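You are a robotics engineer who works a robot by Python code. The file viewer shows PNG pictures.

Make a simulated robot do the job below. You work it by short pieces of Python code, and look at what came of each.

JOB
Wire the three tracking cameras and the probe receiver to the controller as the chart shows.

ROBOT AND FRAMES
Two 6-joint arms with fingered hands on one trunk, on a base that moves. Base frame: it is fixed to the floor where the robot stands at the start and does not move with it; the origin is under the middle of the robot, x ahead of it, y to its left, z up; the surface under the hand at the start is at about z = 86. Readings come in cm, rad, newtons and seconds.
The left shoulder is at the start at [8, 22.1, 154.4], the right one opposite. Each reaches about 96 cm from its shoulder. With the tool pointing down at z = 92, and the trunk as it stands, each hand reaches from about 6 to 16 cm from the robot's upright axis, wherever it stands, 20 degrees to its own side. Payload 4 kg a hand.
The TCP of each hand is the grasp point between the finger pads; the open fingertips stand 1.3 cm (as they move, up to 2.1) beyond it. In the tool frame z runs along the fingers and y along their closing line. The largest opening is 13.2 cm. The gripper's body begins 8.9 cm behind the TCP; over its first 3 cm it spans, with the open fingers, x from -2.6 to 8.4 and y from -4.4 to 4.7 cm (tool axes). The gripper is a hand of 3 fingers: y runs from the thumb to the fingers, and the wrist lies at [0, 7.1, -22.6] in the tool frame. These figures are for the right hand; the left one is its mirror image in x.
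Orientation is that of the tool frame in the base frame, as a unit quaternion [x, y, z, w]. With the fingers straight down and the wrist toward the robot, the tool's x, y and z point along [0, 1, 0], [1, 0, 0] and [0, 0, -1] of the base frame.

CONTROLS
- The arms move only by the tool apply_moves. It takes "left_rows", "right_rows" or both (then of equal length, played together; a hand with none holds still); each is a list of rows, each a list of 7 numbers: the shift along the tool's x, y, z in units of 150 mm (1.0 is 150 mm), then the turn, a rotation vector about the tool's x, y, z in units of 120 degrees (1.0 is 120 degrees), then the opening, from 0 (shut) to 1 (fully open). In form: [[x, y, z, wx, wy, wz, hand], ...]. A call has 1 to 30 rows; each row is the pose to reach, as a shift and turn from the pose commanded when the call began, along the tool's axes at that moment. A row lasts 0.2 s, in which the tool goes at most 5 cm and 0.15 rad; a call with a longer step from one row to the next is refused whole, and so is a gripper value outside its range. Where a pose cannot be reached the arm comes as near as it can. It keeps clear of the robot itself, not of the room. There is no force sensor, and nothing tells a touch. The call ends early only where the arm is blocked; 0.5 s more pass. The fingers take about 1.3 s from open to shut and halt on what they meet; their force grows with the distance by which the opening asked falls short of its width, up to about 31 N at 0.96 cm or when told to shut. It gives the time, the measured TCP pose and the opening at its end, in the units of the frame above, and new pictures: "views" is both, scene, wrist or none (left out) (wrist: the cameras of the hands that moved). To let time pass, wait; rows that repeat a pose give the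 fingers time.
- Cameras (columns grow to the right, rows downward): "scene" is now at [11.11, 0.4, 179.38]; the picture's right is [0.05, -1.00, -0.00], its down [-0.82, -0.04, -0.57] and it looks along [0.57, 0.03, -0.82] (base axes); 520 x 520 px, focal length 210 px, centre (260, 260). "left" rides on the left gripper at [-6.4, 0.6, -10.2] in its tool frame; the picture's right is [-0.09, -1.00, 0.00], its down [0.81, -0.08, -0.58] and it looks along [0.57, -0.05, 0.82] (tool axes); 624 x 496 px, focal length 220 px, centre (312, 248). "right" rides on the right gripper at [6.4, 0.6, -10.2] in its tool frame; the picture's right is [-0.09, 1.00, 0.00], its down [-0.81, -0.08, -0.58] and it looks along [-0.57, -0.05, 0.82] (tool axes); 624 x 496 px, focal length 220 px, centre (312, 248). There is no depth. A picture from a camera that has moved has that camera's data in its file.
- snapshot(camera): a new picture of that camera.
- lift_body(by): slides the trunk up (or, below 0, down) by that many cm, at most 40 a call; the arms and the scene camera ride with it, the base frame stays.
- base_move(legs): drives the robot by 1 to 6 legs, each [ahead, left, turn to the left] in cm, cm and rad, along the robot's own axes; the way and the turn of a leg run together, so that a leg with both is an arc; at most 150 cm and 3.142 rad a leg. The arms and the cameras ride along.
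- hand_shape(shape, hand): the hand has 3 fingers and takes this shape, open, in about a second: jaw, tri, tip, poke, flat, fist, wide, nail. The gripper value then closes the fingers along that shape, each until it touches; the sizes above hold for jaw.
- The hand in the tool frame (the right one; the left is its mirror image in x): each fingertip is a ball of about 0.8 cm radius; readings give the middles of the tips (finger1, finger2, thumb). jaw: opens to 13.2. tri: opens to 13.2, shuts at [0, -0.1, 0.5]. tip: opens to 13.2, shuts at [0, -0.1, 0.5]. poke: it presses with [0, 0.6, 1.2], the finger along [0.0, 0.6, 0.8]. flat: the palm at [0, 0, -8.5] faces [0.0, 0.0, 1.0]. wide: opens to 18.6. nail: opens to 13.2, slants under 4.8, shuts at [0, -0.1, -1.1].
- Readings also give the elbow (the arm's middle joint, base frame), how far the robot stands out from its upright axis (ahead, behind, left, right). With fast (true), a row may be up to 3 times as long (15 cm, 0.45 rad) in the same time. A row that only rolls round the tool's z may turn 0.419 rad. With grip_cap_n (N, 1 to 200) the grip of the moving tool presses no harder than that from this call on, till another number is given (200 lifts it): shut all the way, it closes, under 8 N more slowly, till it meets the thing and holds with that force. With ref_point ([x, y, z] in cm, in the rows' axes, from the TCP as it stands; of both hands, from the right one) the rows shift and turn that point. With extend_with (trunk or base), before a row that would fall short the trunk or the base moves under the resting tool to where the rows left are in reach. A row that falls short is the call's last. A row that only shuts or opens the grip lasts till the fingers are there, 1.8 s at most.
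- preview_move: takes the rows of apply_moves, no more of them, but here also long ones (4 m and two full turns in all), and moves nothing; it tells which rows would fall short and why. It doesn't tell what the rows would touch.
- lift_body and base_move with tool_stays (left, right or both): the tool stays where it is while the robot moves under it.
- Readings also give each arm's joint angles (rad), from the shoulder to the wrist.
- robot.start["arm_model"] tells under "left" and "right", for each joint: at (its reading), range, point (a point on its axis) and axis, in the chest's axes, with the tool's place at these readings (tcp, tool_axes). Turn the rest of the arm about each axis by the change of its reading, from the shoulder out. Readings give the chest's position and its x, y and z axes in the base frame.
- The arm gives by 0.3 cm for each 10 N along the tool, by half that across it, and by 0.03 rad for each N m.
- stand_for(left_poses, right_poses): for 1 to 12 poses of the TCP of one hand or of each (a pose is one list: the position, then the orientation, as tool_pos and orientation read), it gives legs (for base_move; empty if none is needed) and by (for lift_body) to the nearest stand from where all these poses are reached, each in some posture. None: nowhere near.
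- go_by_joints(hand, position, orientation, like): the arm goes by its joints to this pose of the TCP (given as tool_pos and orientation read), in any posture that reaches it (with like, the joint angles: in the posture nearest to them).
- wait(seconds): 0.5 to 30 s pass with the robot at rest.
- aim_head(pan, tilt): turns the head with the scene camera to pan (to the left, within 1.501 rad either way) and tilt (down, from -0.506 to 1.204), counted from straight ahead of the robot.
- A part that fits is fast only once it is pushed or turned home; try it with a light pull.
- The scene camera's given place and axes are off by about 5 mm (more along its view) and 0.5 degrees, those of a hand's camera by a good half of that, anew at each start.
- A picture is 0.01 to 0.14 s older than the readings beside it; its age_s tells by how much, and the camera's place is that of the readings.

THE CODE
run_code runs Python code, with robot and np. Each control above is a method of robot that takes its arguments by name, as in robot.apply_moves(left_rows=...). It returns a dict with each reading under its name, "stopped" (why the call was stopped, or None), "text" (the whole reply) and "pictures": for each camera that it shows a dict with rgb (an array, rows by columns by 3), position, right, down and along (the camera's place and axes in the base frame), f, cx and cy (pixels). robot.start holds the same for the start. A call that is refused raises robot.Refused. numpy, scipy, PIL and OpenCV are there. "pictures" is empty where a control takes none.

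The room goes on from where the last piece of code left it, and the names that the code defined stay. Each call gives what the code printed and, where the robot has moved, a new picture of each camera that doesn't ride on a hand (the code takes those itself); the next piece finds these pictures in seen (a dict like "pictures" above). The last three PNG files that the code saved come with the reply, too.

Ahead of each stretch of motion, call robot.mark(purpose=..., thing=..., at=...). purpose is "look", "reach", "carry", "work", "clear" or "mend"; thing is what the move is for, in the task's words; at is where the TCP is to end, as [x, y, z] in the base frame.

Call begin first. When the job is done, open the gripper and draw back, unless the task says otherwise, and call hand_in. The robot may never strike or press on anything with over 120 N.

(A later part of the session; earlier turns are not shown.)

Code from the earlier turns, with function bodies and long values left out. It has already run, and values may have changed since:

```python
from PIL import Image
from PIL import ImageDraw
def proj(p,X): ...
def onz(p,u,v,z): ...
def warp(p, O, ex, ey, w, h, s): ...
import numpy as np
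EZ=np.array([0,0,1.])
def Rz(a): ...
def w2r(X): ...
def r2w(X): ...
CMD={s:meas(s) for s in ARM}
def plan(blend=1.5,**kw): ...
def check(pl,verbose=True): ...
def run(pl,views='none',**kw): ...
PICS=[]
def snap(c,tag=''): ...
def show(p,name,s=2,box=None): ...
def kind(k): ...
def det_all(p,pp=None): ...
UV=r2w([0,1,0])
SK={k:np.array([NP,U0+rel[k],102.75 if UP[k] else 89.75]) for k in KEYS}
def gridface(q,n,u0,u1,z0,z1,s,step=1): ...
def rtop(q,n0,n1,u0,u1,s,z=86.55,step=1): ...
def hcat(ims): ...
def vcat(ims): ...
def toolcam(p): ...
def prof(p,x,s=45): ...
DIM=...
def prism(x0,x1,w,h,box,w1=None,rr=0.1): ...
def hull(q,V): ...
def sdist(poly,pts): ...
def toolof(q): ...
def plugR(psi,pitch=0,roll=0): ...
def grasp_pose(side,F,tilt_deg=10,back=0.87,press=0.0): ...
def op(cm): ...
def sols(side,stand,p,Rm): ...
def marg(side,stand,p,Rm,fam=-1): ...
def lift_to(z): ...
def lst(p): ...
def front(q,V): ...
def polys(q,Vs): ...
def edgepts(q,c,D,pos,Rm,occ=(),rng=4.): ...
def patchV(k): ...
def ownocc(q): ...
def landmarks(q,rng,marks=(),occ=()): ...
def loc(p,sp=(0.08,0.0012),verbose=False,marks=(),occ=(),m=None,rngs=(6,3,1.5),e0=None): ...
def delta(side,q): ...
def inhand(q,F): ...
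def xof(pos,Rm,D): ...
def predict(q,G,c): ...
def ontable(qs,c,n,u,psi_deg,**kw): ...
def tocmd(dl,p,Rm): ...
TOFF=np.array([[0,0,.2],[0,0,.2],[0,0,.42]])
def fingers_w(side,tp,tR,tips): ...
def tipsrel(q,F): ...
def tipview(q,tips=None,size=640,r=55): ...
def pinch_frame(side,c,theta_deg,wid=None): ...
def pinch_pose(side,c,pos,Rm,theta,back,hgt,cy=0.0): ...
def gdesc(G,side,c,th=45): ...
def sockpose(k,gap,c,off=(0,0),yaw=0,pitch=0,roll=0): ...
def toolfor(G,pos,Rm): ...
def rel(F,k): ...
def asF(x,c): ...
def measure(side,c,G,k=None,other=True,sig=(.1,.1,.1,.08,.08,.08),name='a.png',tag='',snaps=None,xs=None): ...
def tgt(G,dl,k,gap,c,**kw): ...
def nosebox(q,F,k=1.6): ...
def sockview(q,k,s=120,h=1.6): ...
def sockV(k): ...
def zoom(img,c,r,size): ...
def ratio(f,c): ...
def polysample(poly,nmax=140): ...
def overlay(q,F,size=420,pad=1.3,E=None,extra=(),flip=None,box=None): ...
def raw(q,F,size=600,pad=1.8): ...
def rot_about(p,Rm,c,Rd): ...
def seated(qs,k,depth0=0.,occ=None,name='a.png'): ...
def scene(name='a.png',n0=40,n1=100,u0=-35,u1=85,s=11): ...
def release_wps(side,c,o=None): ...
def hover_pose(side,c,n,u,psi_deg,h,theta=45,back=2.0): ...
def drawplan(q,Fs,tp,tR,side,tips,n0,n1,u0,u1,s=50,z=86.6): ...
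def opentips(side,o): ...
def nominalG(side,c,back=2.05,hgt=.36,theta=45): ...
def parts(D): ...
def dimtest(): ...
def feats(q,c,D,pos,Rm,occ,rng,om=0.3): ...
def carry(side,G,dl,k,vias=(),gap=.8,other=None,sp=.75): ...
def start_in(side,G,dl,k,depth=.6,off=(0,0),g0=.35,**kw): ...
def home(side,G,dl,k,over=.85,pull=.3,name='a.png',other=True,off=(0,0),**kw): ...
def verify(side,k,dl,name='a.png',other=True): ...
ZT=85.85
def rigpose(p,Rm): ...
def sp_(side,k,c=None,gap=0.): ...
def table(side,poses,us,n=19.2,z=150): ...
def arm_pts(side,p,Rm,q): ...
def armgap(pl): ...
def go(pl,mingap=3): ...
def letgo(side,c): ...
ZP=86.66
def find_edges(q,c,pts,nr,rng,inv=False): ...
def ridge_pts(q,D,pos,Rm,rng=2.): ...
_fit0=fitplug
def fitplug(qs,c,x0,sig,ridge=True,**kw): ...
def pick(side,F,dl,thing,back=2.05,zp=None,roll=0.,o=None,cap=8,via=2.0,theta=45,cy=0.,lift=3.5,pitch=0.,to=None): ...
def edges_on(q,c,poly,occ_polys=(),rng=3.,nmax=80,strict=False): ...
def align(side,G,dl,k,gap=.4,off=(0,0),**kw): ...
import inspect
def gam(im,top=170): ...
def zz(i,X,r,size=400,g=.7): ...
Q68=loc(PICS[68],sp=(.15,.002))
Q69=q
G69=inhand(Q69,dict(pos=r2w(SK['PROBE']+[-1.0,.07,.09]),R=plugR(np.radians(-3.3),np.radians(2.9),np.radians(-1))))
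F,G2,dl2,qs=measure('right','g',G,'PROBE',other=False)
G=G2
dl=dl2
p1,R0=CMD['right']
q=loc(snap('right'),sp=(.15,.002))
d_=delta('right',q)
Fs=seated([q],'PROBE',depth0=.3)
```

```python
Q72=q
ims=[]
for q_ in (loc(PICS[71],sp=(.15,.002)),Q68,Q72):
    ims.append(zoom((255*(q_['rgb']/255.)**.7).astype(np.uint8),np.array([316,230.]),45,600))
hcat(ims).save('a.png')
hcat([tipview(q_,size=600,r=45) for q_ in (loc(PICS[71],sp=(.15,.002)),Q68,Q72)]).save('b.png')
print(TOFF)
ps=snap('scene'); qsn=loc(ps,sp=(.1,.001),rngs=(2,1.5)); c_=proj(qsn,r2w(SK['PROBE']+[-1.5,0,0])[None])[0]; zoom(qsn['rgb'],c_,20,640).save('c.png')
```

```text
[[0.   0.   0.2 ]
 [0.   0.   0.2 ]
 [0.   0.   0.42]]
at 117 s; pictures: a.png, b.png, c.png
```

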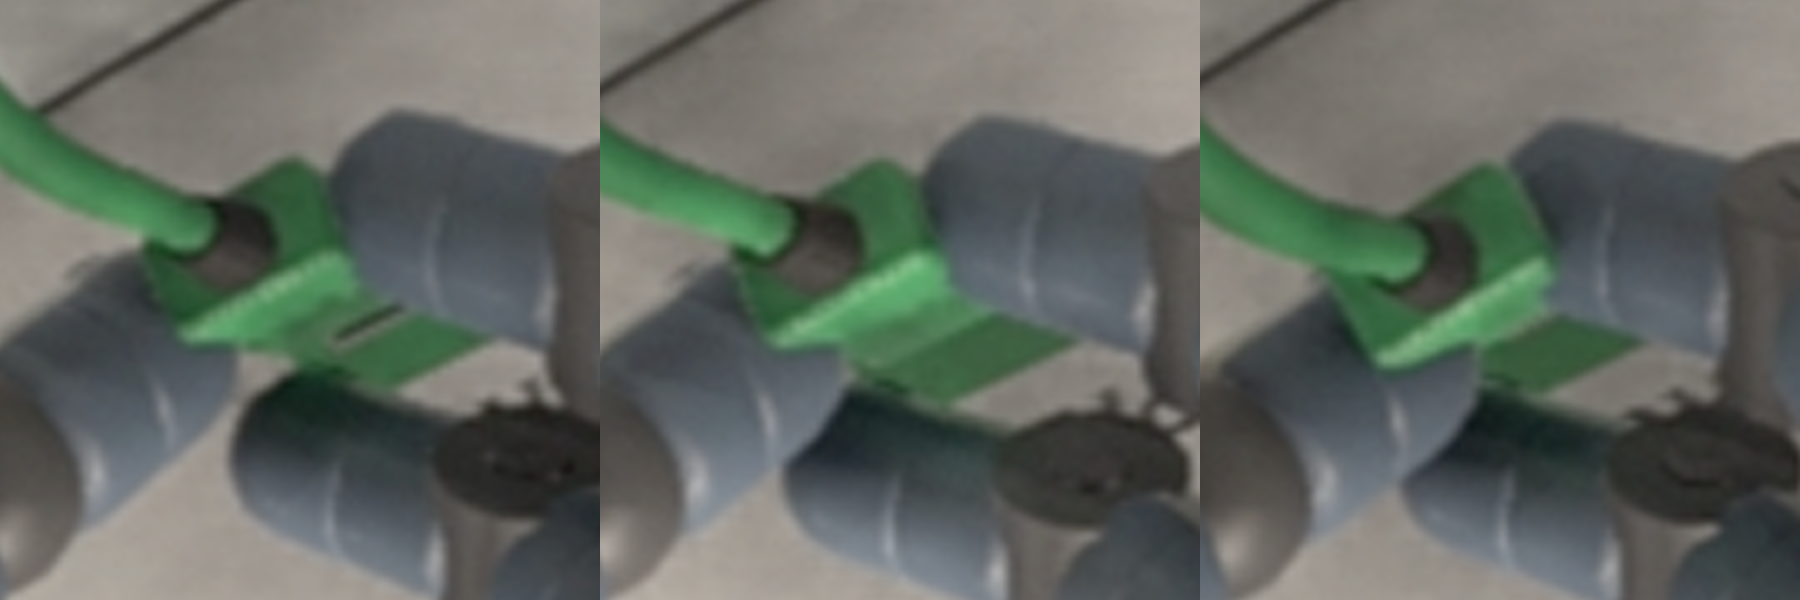

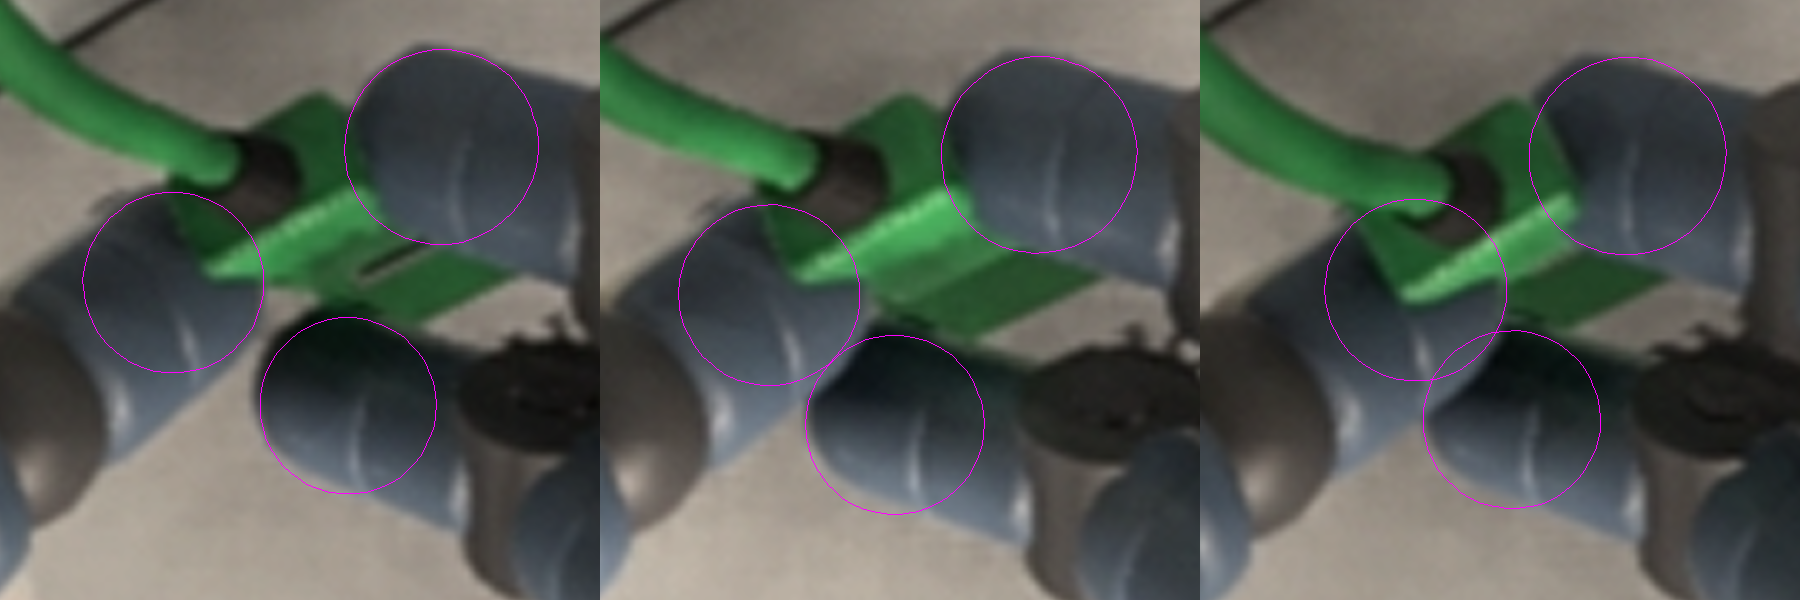

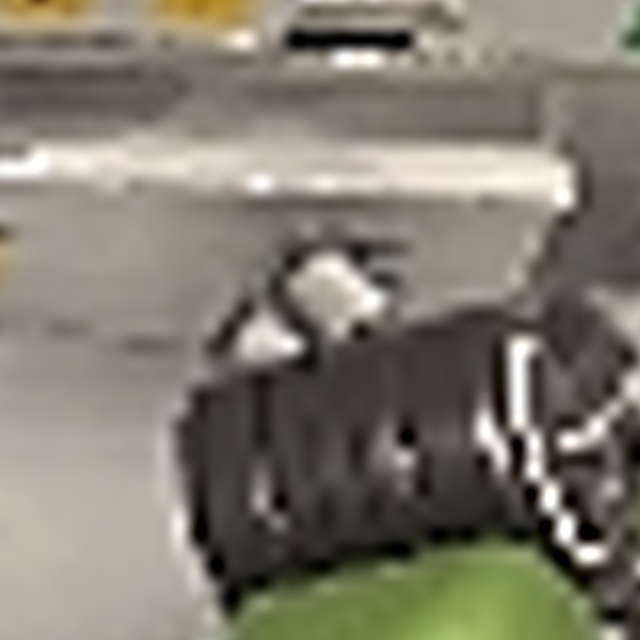

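```python
def rearview(q,k,du=-.8,dz=-.6,s=160,w=3.2,h=2.4):
    im=gam(Image.fromarray(warp(q,r2w(SK[k]+[0,du+w/2,dz+h/2]),-UV,-EZ,w,h,s))); d=ImageDraw.Draw(im)
    for t in np.arange(-3,3,.1):
        L=10 if abs(t*2-round(t*2))<1e-3 else 4
        x=(du+w/2-t)*s; y=(dz+h/2-t)*s
        d.line([x,0,x,L],fill=(255,0,255)); d.line([0,y,L,y],fill=(255,0,255))
        if L==10: d.text((x+2,10),'%.1f'%t,fill=(255,255,0)); d.text((12,y-5),'%.1f'%t,fill=(255,255,0))
    d.text((w*s-40,h*s-14),str(q['i']),fill=(255,255,0)); return im
QQ={i:loc(PICS[i],sp=(.15,.002)) for i in (60,61,63,65,68,69,70,71,72)}
L_=[rearview(QQ[i],'PROBE',du=-1. if i in(60,70,71) else -.8,dz=-.8) for i in QQ]
vcat([hcat(L_[0:3]),hcat(L_[3:6]),hcat(L_[6:9])]).save('a.png')
for i in QQ: print(i,(w2r(QQ[i]['position'])-SK['PROBE']).round(2))
```

```text
60 [-15.17   3.19   3.15]
61 [-14.54   3.     3.08]
63 [-14.4    3.04   3.1 ]
65 [-14.56   3.     2.95]
68 [-14.03   3.     2.87]
69 [-14.43   3.07   2.72]
70 [-15.24   3.12   2.6 ]
71 [-15.15   3.02   3.04]
72 [-13.92   2.91   3.12]
at 117 s; pictures: a.png
```

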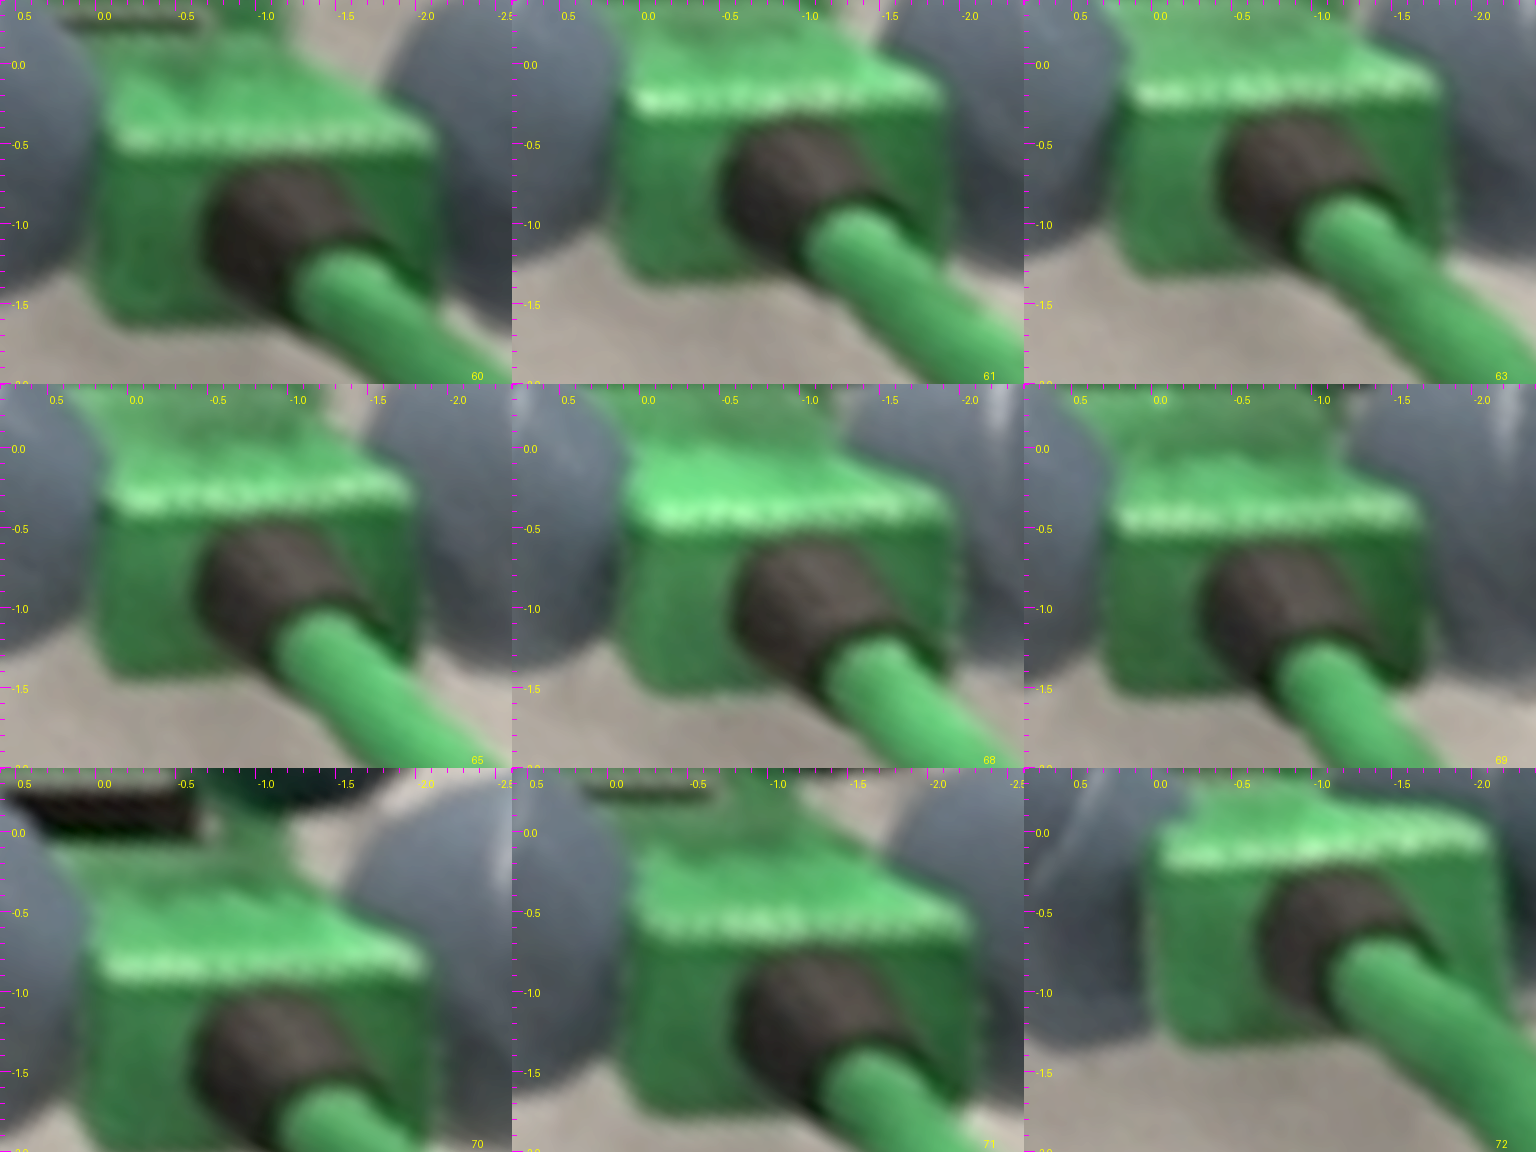

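```python
p1,R0=CMD['right']
robot.mark(purpose='mend',thing='green plug into PROBE',at=lst(p1+r2w([-.9,.1,0])))
run({'right':[(p1+r2w(d),R0,0.) for d in ([-.45,0,0],[-.9,.1,0])]})
q=loc(snap('right'),sp=(.15,.002)); d_=delta('right',q); print('lag',w2r(d_[0]-dl[0]).round(2),q['st']['right_fingertips'])
print((w2r(toolof(q)[0])-SK['PROBE']).round(3),(w2r(q['position'])-SK['PROBE']).round(2))
QQ[q['i']]=q
hcat([zoom((255*(q_['rgb']/255.)**.7).astype(np.uint8),np.array([316,230.]),45,600) for q_ in (Q72,q)]).save('a.png')
hcat([rearview(q_,'PROBE',du=-.9,dz=-.5,h=3) for q_ in (Q72,q)]).save('b.png')
```

```text
right t 118.3 rig [83.47 -4.22 90.92] err [0.3  0.04 0.03] rot [0.28 0.   0.08] open 0.3
lag [-0.02 -0.09 -0.01] [[1.22, 1.02, 0.47], [-1.18, 0.29, 0.26], [-0.07, -1.04, 0.39]]
[-2.994 -0.443  1.139] [-14.57   3.02   3.08]
at 118 s; pictures: scene, a.png, b.png
```

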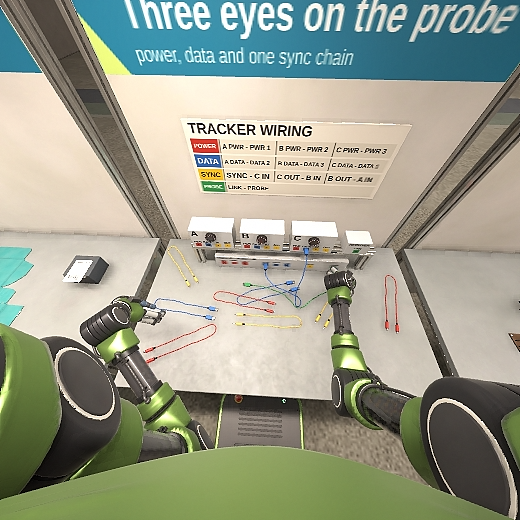

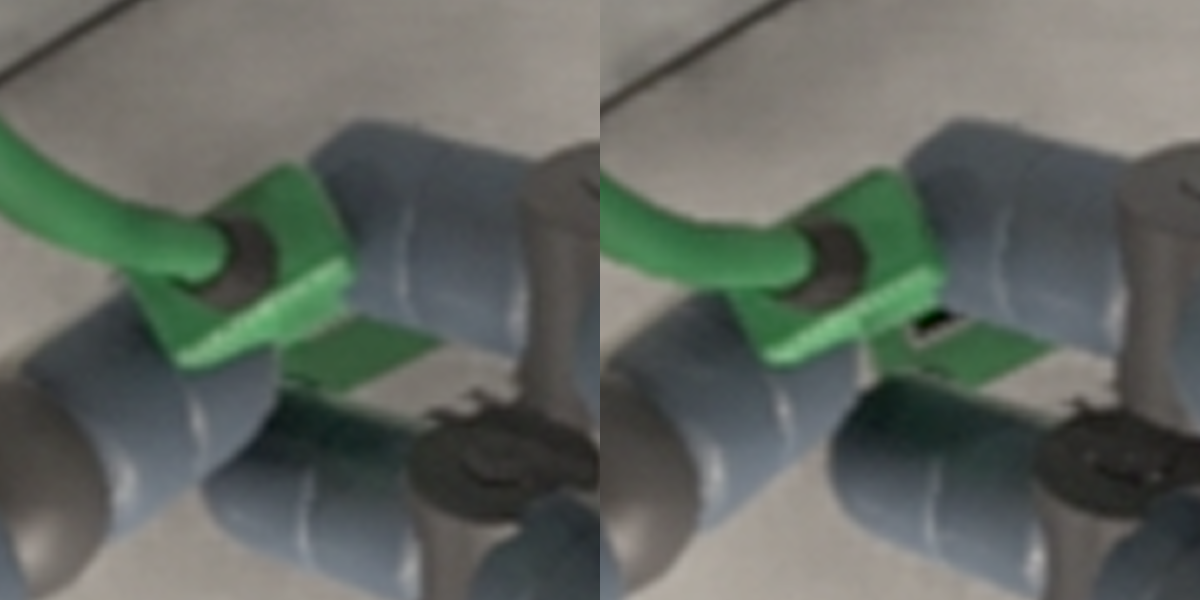

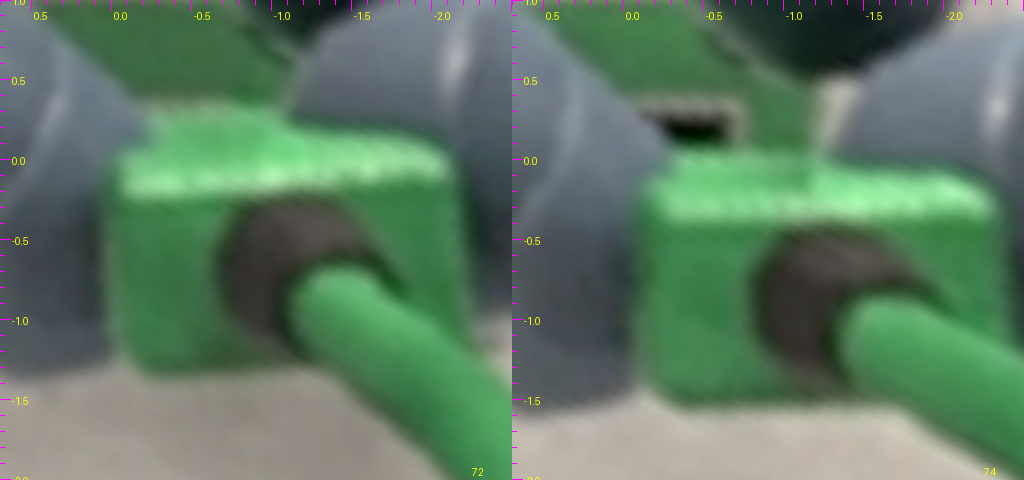

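```python
qsn=scene('a.png',n0=50,n1=90,u0=-25,u1=55,s=15)
rtop(q,70,87,-14,10,40,z=86.1).save('b.png')
```

```text
at 118 s; pictures: a.png, b.png
```

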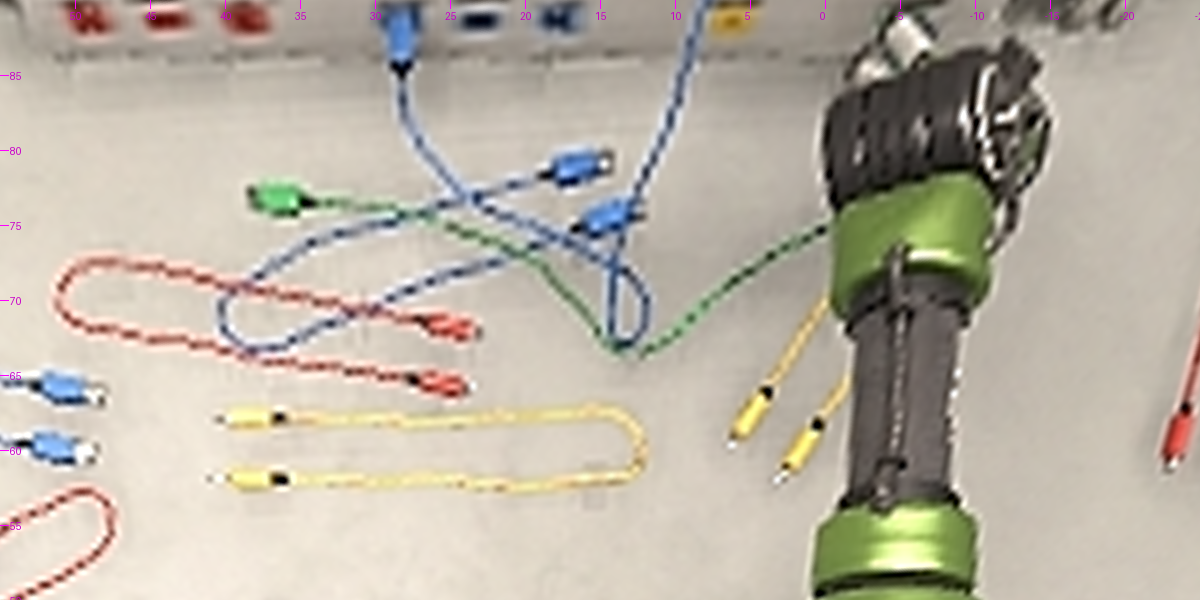

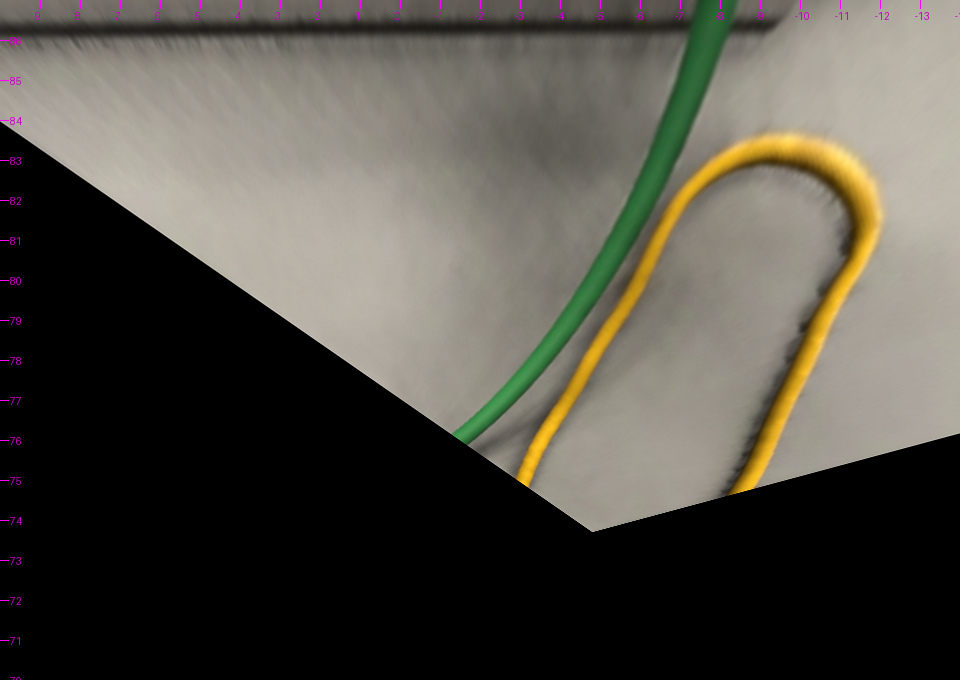

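```python
dl=d_; print(ZP,w2r(dl[0]).round(2))
Rm=plugR(np.radians(-8),0,-np.radians(5)); pin=r2w([82.3,-1.6,ZP+.1])
gp,gR=tocmd(dl,*pinch_pose('right','g',pin,Rm,45,0,0,0))
robot.mark(purpose='mend',thing='green plug: lay down to grip anew',at=lst(gp))
pl=plan(blend=.8,right=[(gp+[0,0,1.2],gR,0.,.5),(gp,gR,0.,.25)])
if check(pl):
    run(pl); qa=loc(snap('right','held low'),sp=(.15,.002),verbose=True); print(qa['st']['right_fingertips'])
    run({'right':[(gp,gR,op(2.15))]})
    qb=loc(snap('right','laid'),sp=(.15,.002),verbose=True); print(qb['st']['right_fingertips'])
    hcat([zoom((255*(q_['rgb']/255.)**.7).astype(np.uint8),np.array([316,230.]),55,600) for q_ in (qa,qb)]).save('a.png')
    rtop(qb,78,87,-6,3,80,z=86.77).save('b.png')
```

```text
86.66 [0.26 0.04 0.  ]
right rows 6 min margin [1.78 1.23 1.11 2.   0.69 2.32] max step 0.07 end q [-0.08  0.14  0.    1.3  -0.86 -1.31 -0.48]
right t 120.2 rig [82.04 -1.62 87.92] err [0.18 0.14 0.21] rot [ 0.21 -0.41  0.01] open 0.16
loc right 76 3 pts 91 e [0.17 0.11 0.08] [-0.21 -0.21 -0.  ] sd [0.018 0.02  0.031] bias 0.06 rms 0.15
[[1.24, 1.0, 0.51], [-1.22, 0.2, 0.34], [0.02, -0.91, 0.41]]
right t 121.9 rig [82.06 -1.62 87.68] err [ 0.21  0.13 -0.03] rot [ 0.15 -0.43 -0.17] open 2.16
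loc right 77 3 pts 117 e [ 0.16  0.09 -0.12] [-0.05 -0.34 -0.02] sd [0.012 0.021 0.019] bias -0.07 rms 0.14
[[1.17, 2.02, 0.54], [-1.15, 1.85, 0.55], [-0.02, -1.86, 0.4]]
at 122 s; pictures: scene, a.png, b.png
```

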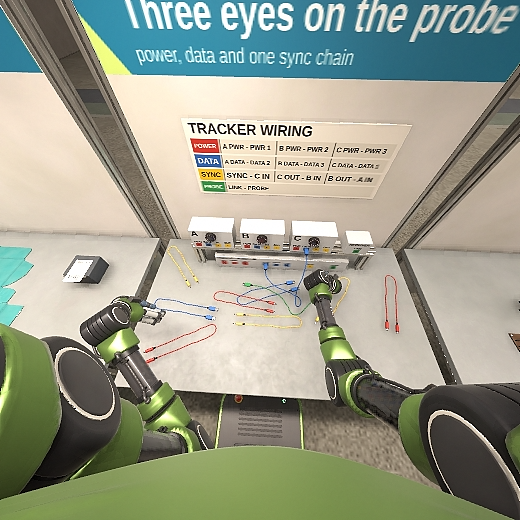

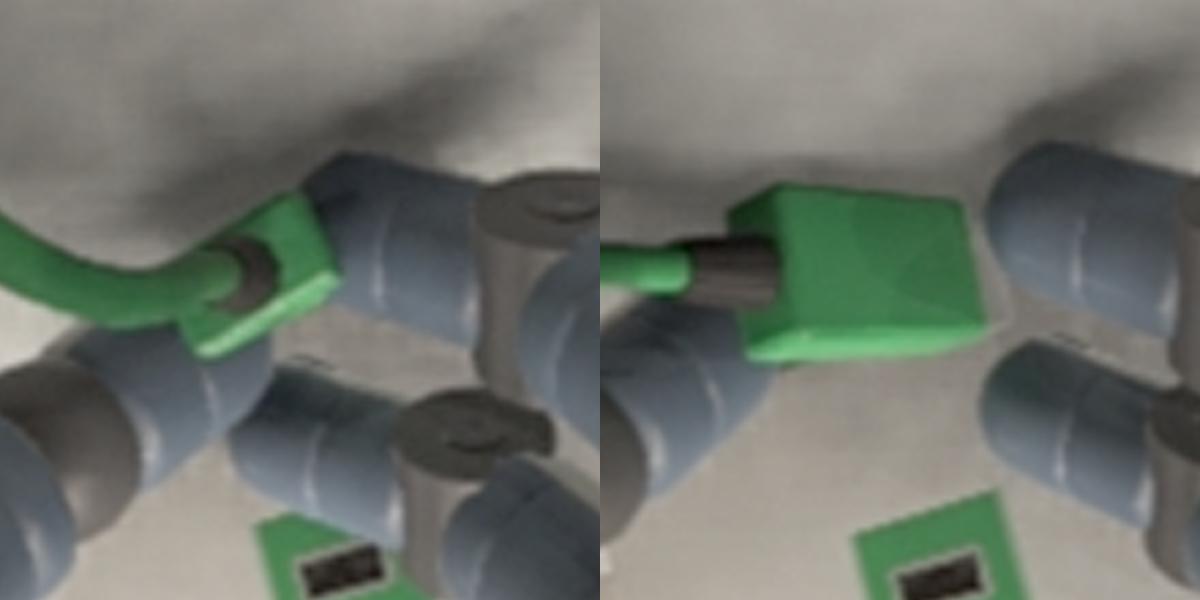

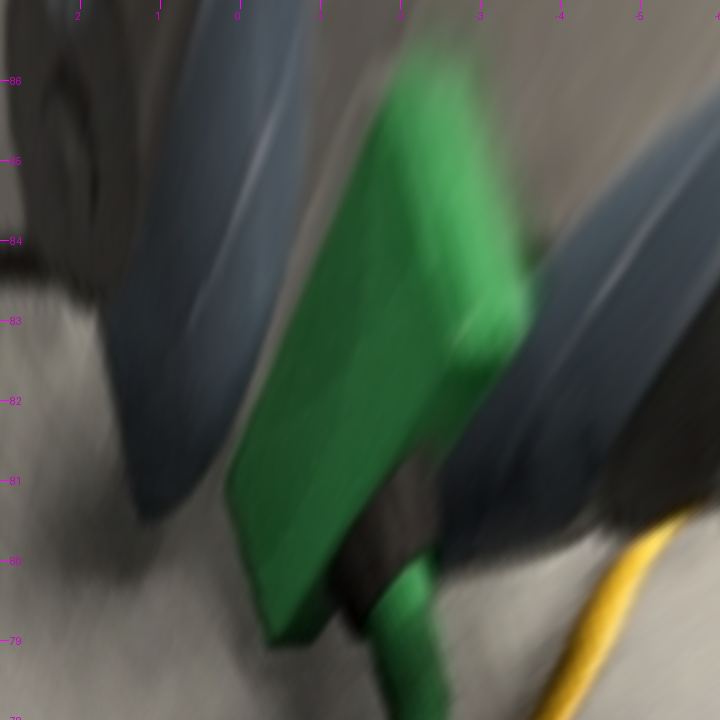

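```python
qc=loc(snap('right','laid'),sp=(.15,.002),verbose=True)
show(qc,'a.png',2)
print(w2r(qc['position']).round(2)); tp,tR=toolof(qc); print(np.array([w2r(t) for t in (np.array(qc['st']['right_fingertips'])+TOFF)@tR.T+tp]).round(2))
zoom((255*(qc['rgb']/255.)**.7).astype(np.uint8),np.array([312,226.]),36,1008).save('b.png')
qsn=scene('c.png',n0=50,n1=90,u0=-25,u1=55,s=15)
```

```text
loc right 78 3 pts 117 e [ 0.17  0.1  -0.12] [-0.06 -0.37 -0.06] sd [0.014 0.027 0.021] bias -0.08 rms 0.13
[71.48  3.87 90.13]
[[82.89  0.5  86.8 ]
 [84.13 -0.68 88.37]
 [81.89 -3.43 86.81]]
at 122 s; pictures: a.png, b.png, c.png
```

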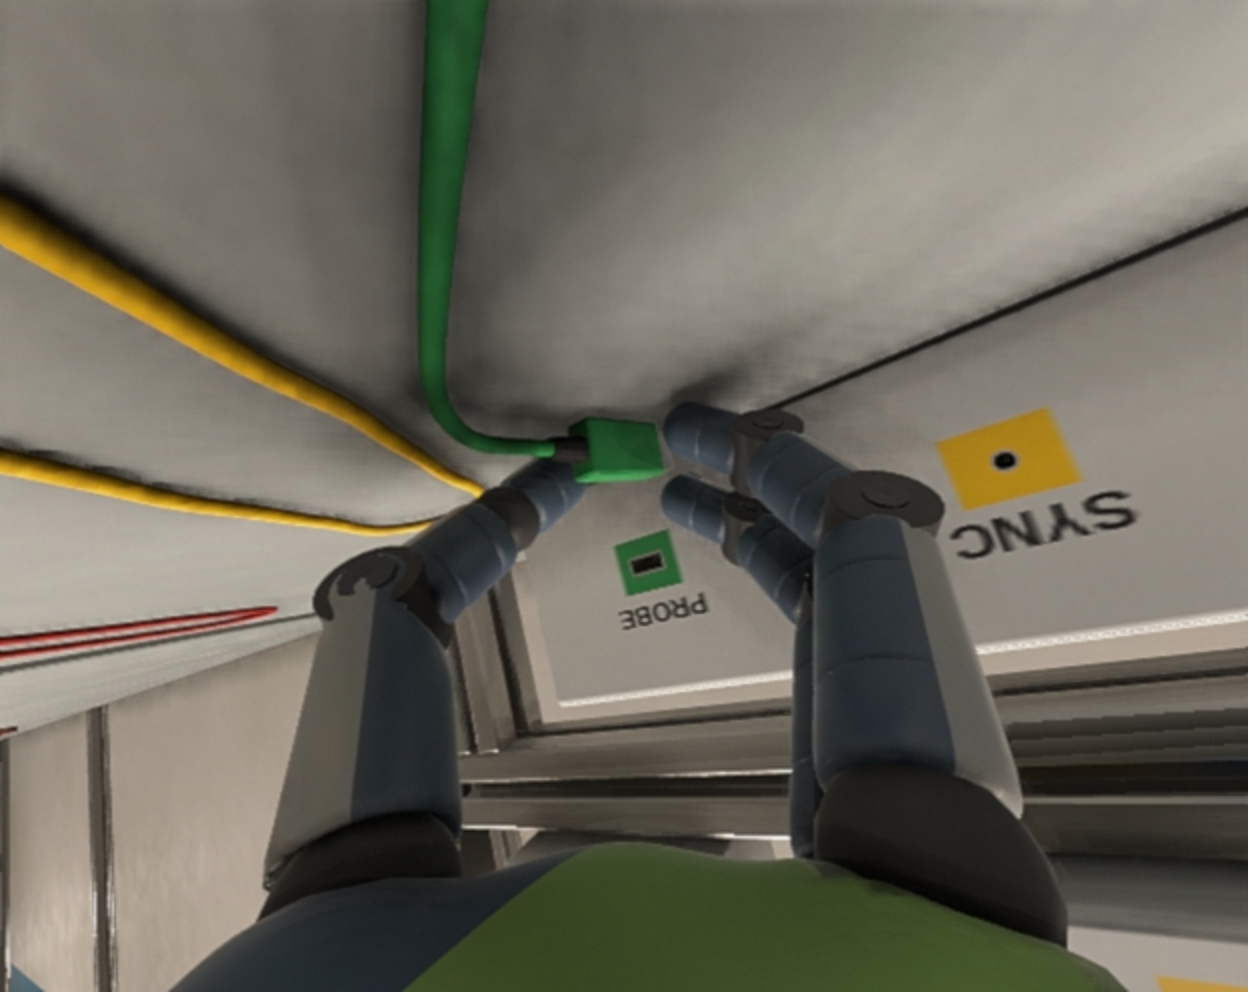

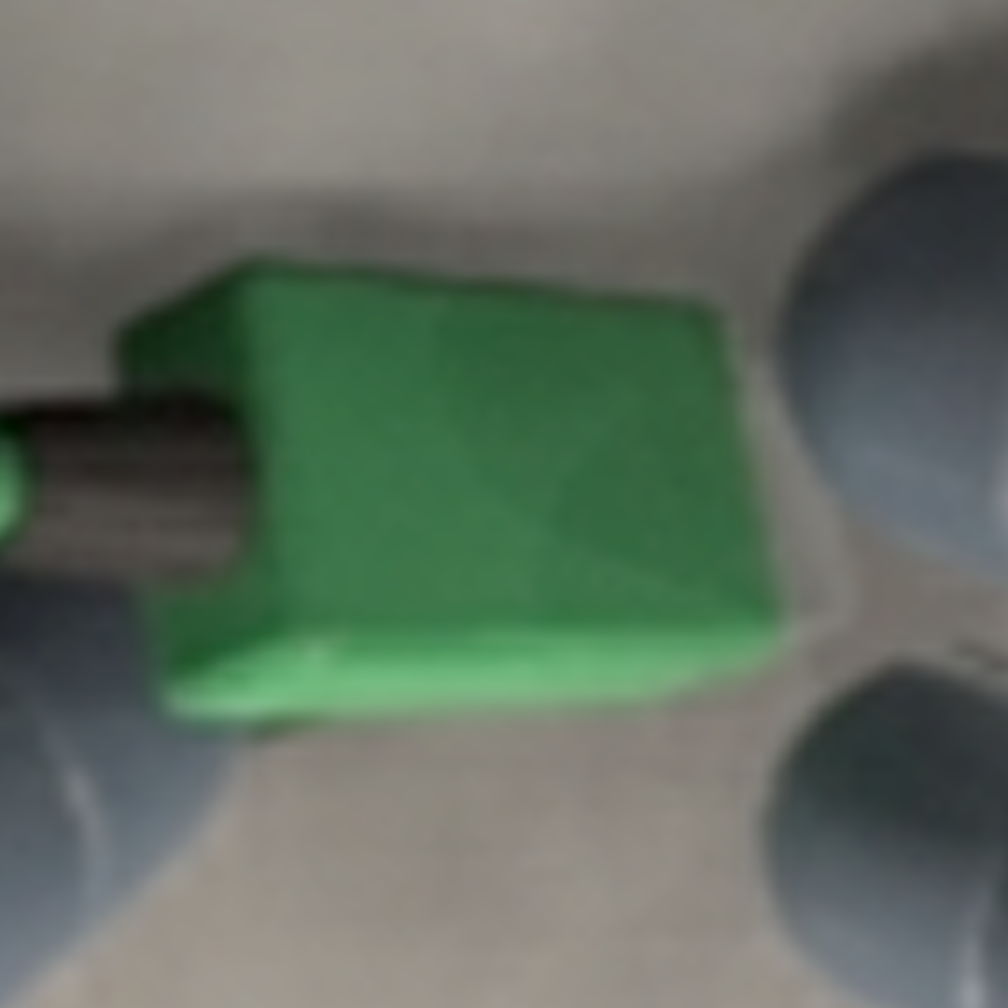

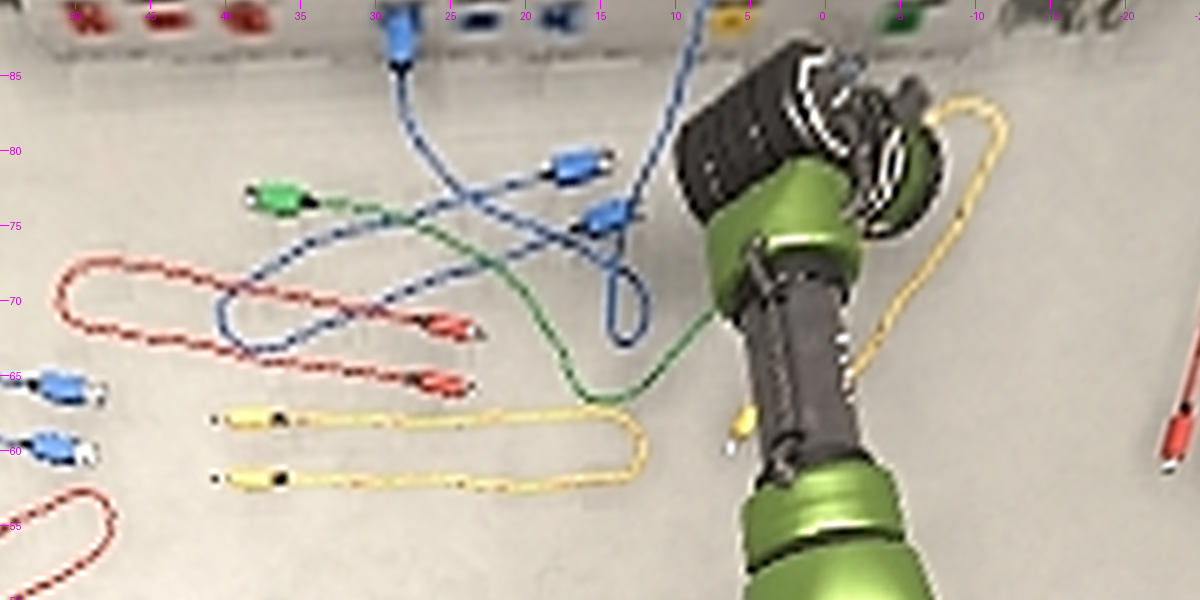

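```python
def px(x,y,c=(312,226),r=36,size=1008): return np.array([c[0]+(x-size/2)*2*r/size,c[1]+(y-size/2)*2*r/size])
A=px(243,255); B=px(728,300); C_=px(112,338)
for nm,p_ in (('rear-bottom near',A),('front-bottom near',B),('rear-bottom far',C_)): print(nm,w2r(onz(qc,*p_,ZT+.03)).round(2))
a_=w2r(onz(qc,*A,ZT+.03)); b_=w2r(onz(qc,*B,ZT+.03)); print('len',np.linalg.norm(b_-a_),'psi',np.degrees(np.arctan2(*(b_-a_)[[1,0]])))
psi=np.arctan2(*(b_-a_)[[1,0]]); m_=(a_+b_)/2+.46*np.array([np.sin(psi),-np.cos(psi),0])
Fg=fitplug([qc],'g',[m_[0],m_[1],ZT+.745,psi,0,np.pi/2],[.5,.5,.03,.2,.05,.1],occ=[()],dims=[.2,.1,.1],ridge=False,sb=.1)
hcat([raw(qc,Fg,600,pad=1.3),overlay(qc,Fg,600,pad=1.3,E=Fg['E'][0])]).save('a.png')
print(tipsrel(qc,Fg).round(2))
```

```text
rear-bottom near [80.81 -1.45 85.88]
front-bottom near [83.43 -0.69 85.88]
rear-bottom far [80.95 -2.18 85.88]
len 2.7343861607355215 psi 16.252438289039247
g mid [82.31 -1.61 86.6 ] ypr [15.6 -0.3 97.3] sd [0.09 0.05 0.03] [1.7 0.7 0.9] n [124] rms 0.17 bias [0.   0.02] bw 0.73 dims 2.81 1.56 0.91
[[-0.29 -0.04 -1.89]
 [ 0.59  1.72 -0.63]
 [-2.3   0.42  1.6 ]]
at 122 s; pictures: a.png
```

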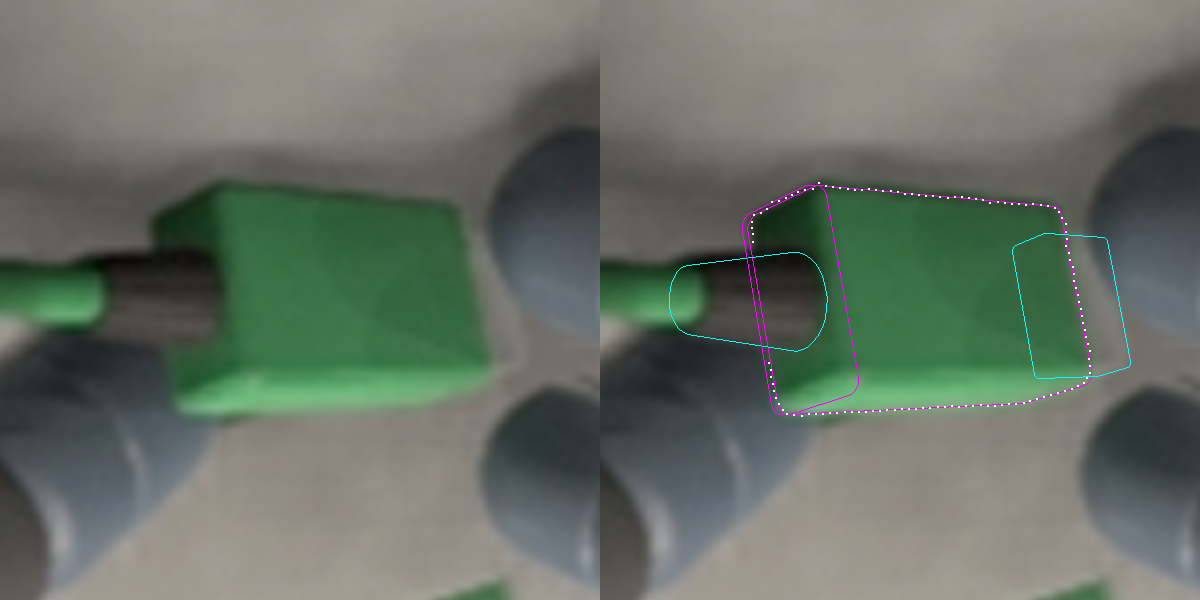

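```python
dl=delta('right',qc); tp,tR=toolof(qc); th=((np.array(qc['st']['right_fingertips'])+TOFF)@tR.T+tp)[2]
psi=np.radians(16); fw=r2w([np.cos(psi),np.sin(psi),0]); lf=r2w([-np.sin(psi),np.cos(psi),0]); mid=r2w([82.3,-1.61,0])
def thumb_at(a,l,z):
    p,R=rot_about(tp,tR,th,Rz(np.radians(24))); X=mid+fw*a+lf*l+[0,0,ZT+z]; return tocmd(dl,p+X-th,R)
w=[(*thumb_at(-.75,-1.6,1.3),op(2.3),.7),(*thumb_at(-.65,-1.2,1.5),op(2.3),.25),(*thumb_at(-.65,.2,2.15),op(2.3),.15)]
robot.mark(purpose='mend',thing='green plug: tip it flat',at=lst(w[-1][0]))
pl=plan(blend=.7,right=w)
if check(pl):
    run(pl); q=loc(snap('right','tipped'),sp=(.15,.002),verbose=True)
    zoom((255*(q['rgb']/255.)**.7).astype(np.uint8),np.array([312,215.]),70,1000).save('a.png')
```

```text
right rows 8 min margin [1.8  1.16 1.08 2.01 0.76 2.07] max step 0.11 end q [ 0.02  0.01  0.    1.48 -0.72 -0.97 -0.92]
right t 124.0 rig [81.05 -0.   88.98] err [ 0.22 -0.03  0.08] rot [-0.1   0.02 -0.05] open 2.31
loc right 80 5 pts 188 e [ 0.24  0.11 -0.  ] [-0.04  0.06  0.14] sd [0.01  0.023 0.014] bias -0.04 rms 0.14
at 124 s; pictures: scene, a.png
```

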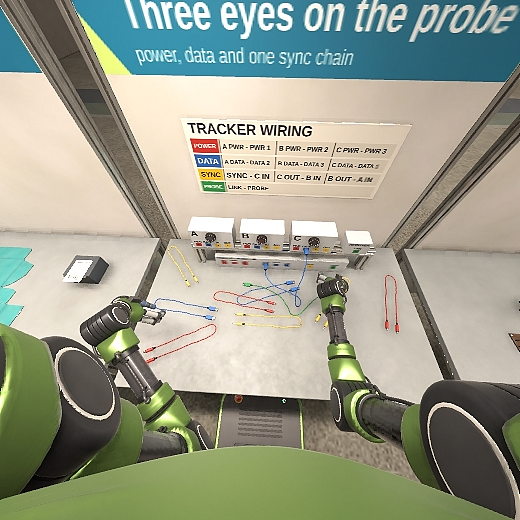

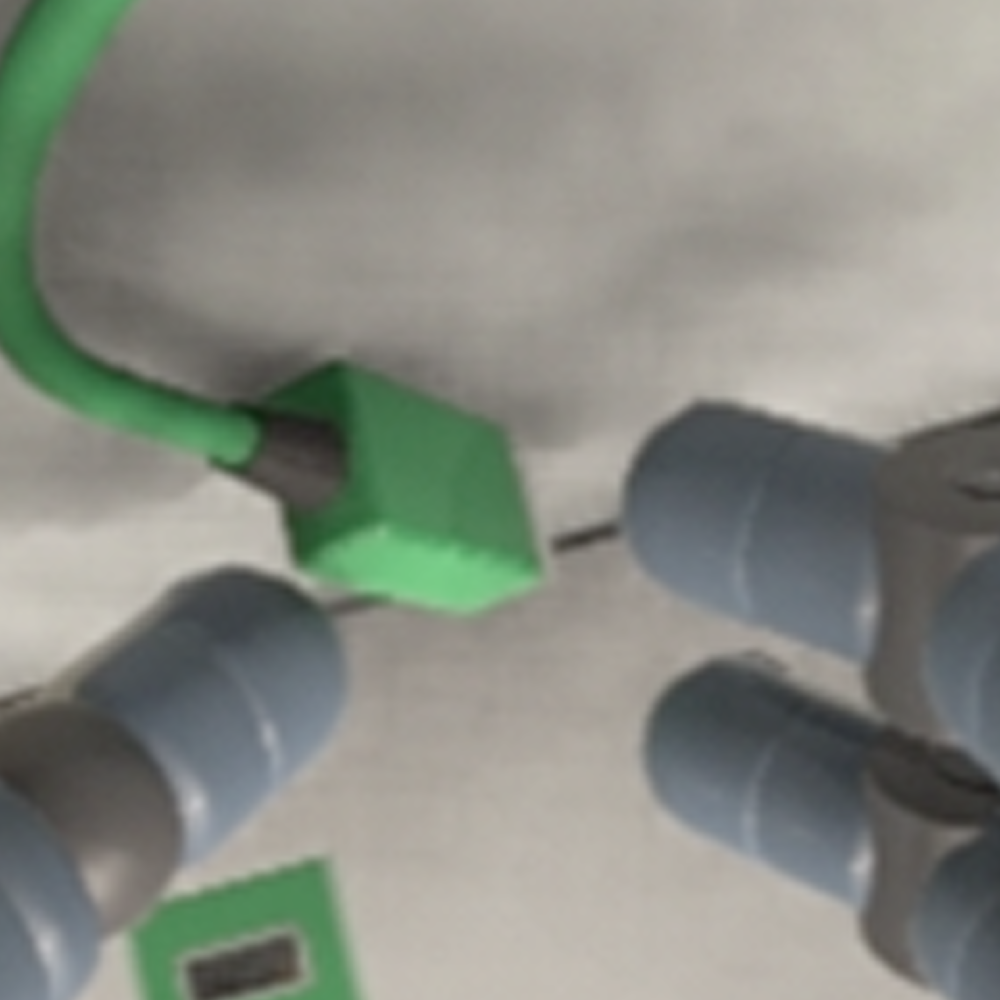

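```python
DIM['g'].update(L=2.8,w=1.56,h=.91,nl=.87)
P=lambda x,y:px(x,y,(312,215),70,1000)
for nm,p_ in (('rear-bottom near',P(345,362)),('front-bottom near',P(502,428)),('rear-bottom far',P(250,405))): print(nm,w2r(onz(q,*p_,ZT+.03)).round(2))
a_=w2r(onz(q,*P(345,362),ZT+.03)); b_=w2r(onz(q,*P(502,428),ZT+.03)); psi=np.arctan2(*(b_-a_)[[1,0]]); m_=(a_+b_)/2+.46*np.array([np.sin(psi),-np.cos(psi),0])
Fg=fitplug([q],'g',[m_[0],m_[1],ZT+.78,psi,0,np.pi/2],[.5,.5,.05,.2,.05,.2],occ=[()],ridge=False,sb=.1)
hcat([raw(q,Fg,600,pad=1.3),overlay(q,Fg,600,pad=1.3,E=Fg['E'][0])]).save('a.png')
print(tipsrel(q,Fg).round(2)); tp,tR=toolof(q); print(np.array([w2r(t) for t in (np.array(q['st']['right_fingertips'])+TOFF)@tR.T+tp]).round(2))
```

```text
rear-bottom near [80.61 -0.37 85.88]
front-bottom near [82.86  0.66 85.88]
rear-bottom far [80.86 -1.24 85.88]
g mid [81.96 -0.27 86.61] ypr [23.3 -0.5 91.5] sd [0.08 0.01 0.03] [0.3 0.3 0.9] n [132] rms 0.22 bias [ 0.   -0.04] bw 0.73
[[-1.47  1.29 -2.79]
 [-0.22  2.95 -1.82]
 [-2.42  1.32  1.29]]
[[80.82  2.25 87.97]
 [82.38  1.81 89.59]
 [81.56 -1.88 87.9 ]]
at 124 s; pictures: a.png
```

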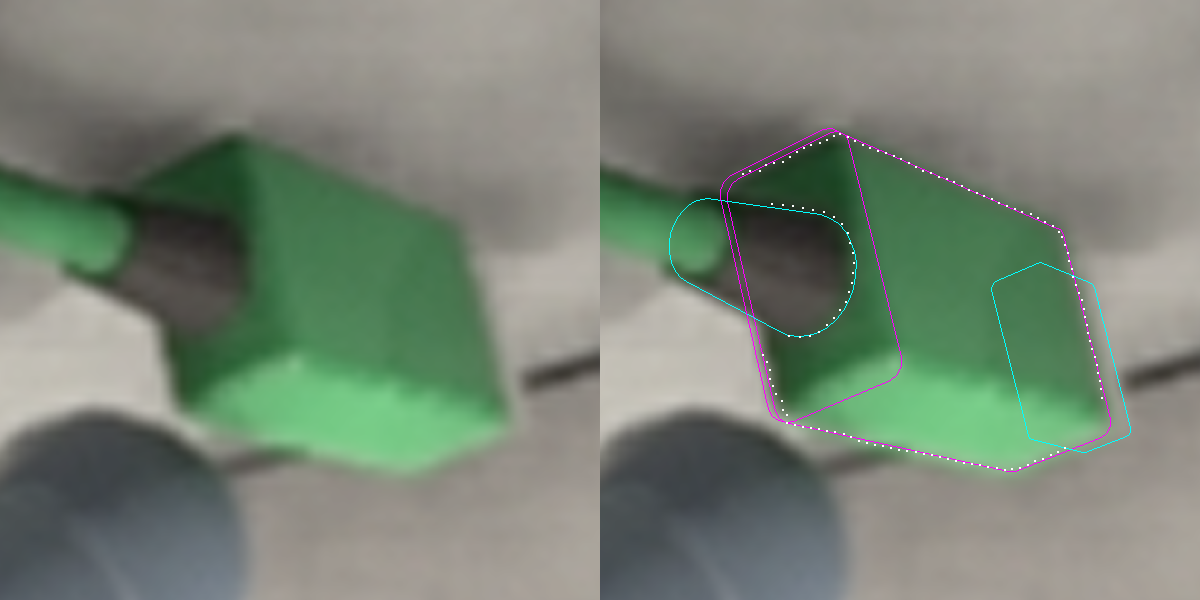

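```python
dl=delta('right',q); tp,tR=toolof(q); th=((np.array(q['st']['right_fingertips'])+TOFF)@tR.T+tp)[2]; print(w2r(dl[0]).round(2))
psi=Fg['x'][3]; fw=r2w([np.cos(psi),np.sin(psi),0]); lf=r2w([-np.sin(psi),np.cos(psi),0]); mid=r2w([*Fg['x'][:2],0])
def thumb_at(a,l,z,yaw=0):
    p,R=rot_about(tp,tR,th,Rz(np.radians(yaw))); X=mid+fw*a+lf*l+[0,0,ZT+z]; return tocmd(dl,p+X-th,R)
o=op(2.3)
w=[(*thumb_at(-.9,-1.3,2.85,1),o,.3),(*thumb_at(-.45,-.15,2.95,3),o,.3),(*thumb_at(-.45,-.15,2.4,3),o,.12),(*thumb_at(-.45,-1.4,2.4,3),o,.12),(*thumb_at(-.45,-2.1,2.1,3),o,.15),(*thumb_at(-.7,-3.3,2.0,3),o,.25)]
robot.mark(purpose='mend',thing='green plug: roll it flat',at=lst(w[-1][0]))
pl=plan(blend=.6,right=w)
if check(pl):
    run(pl); q=loc(snap('right','tipped'),sp=(.15,.002),verbose=True)
    zoom((255*(q['rgb']/255.)**.7).astype(np.uint8),np.array([312,215.]),70,1000).save('a.png')
```

```text
[ 0.19  0.06 -0.04]
right rows 9 min margin [1.79 1.15 1.04 2.16 1.03 1.97] max step 0.05 end q [ 0.08  0.04  0.    1.46 -0.66 -0.89 -1.03]
right t 126.5 rig [82.11 -1.6  88.86] err [0.31 0.1  0.02] rot [-0.05  0.19 -0.21] open 2.31
loc right 81 4 pts 172 e [ 0.06  0.09 -0.1 ] [-0.06 -0.13 -0.12] sd [0.016 0.027 0.02 ] bias 0.01 rms 0.26
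at 126 s; pictures: scene, a.png
```

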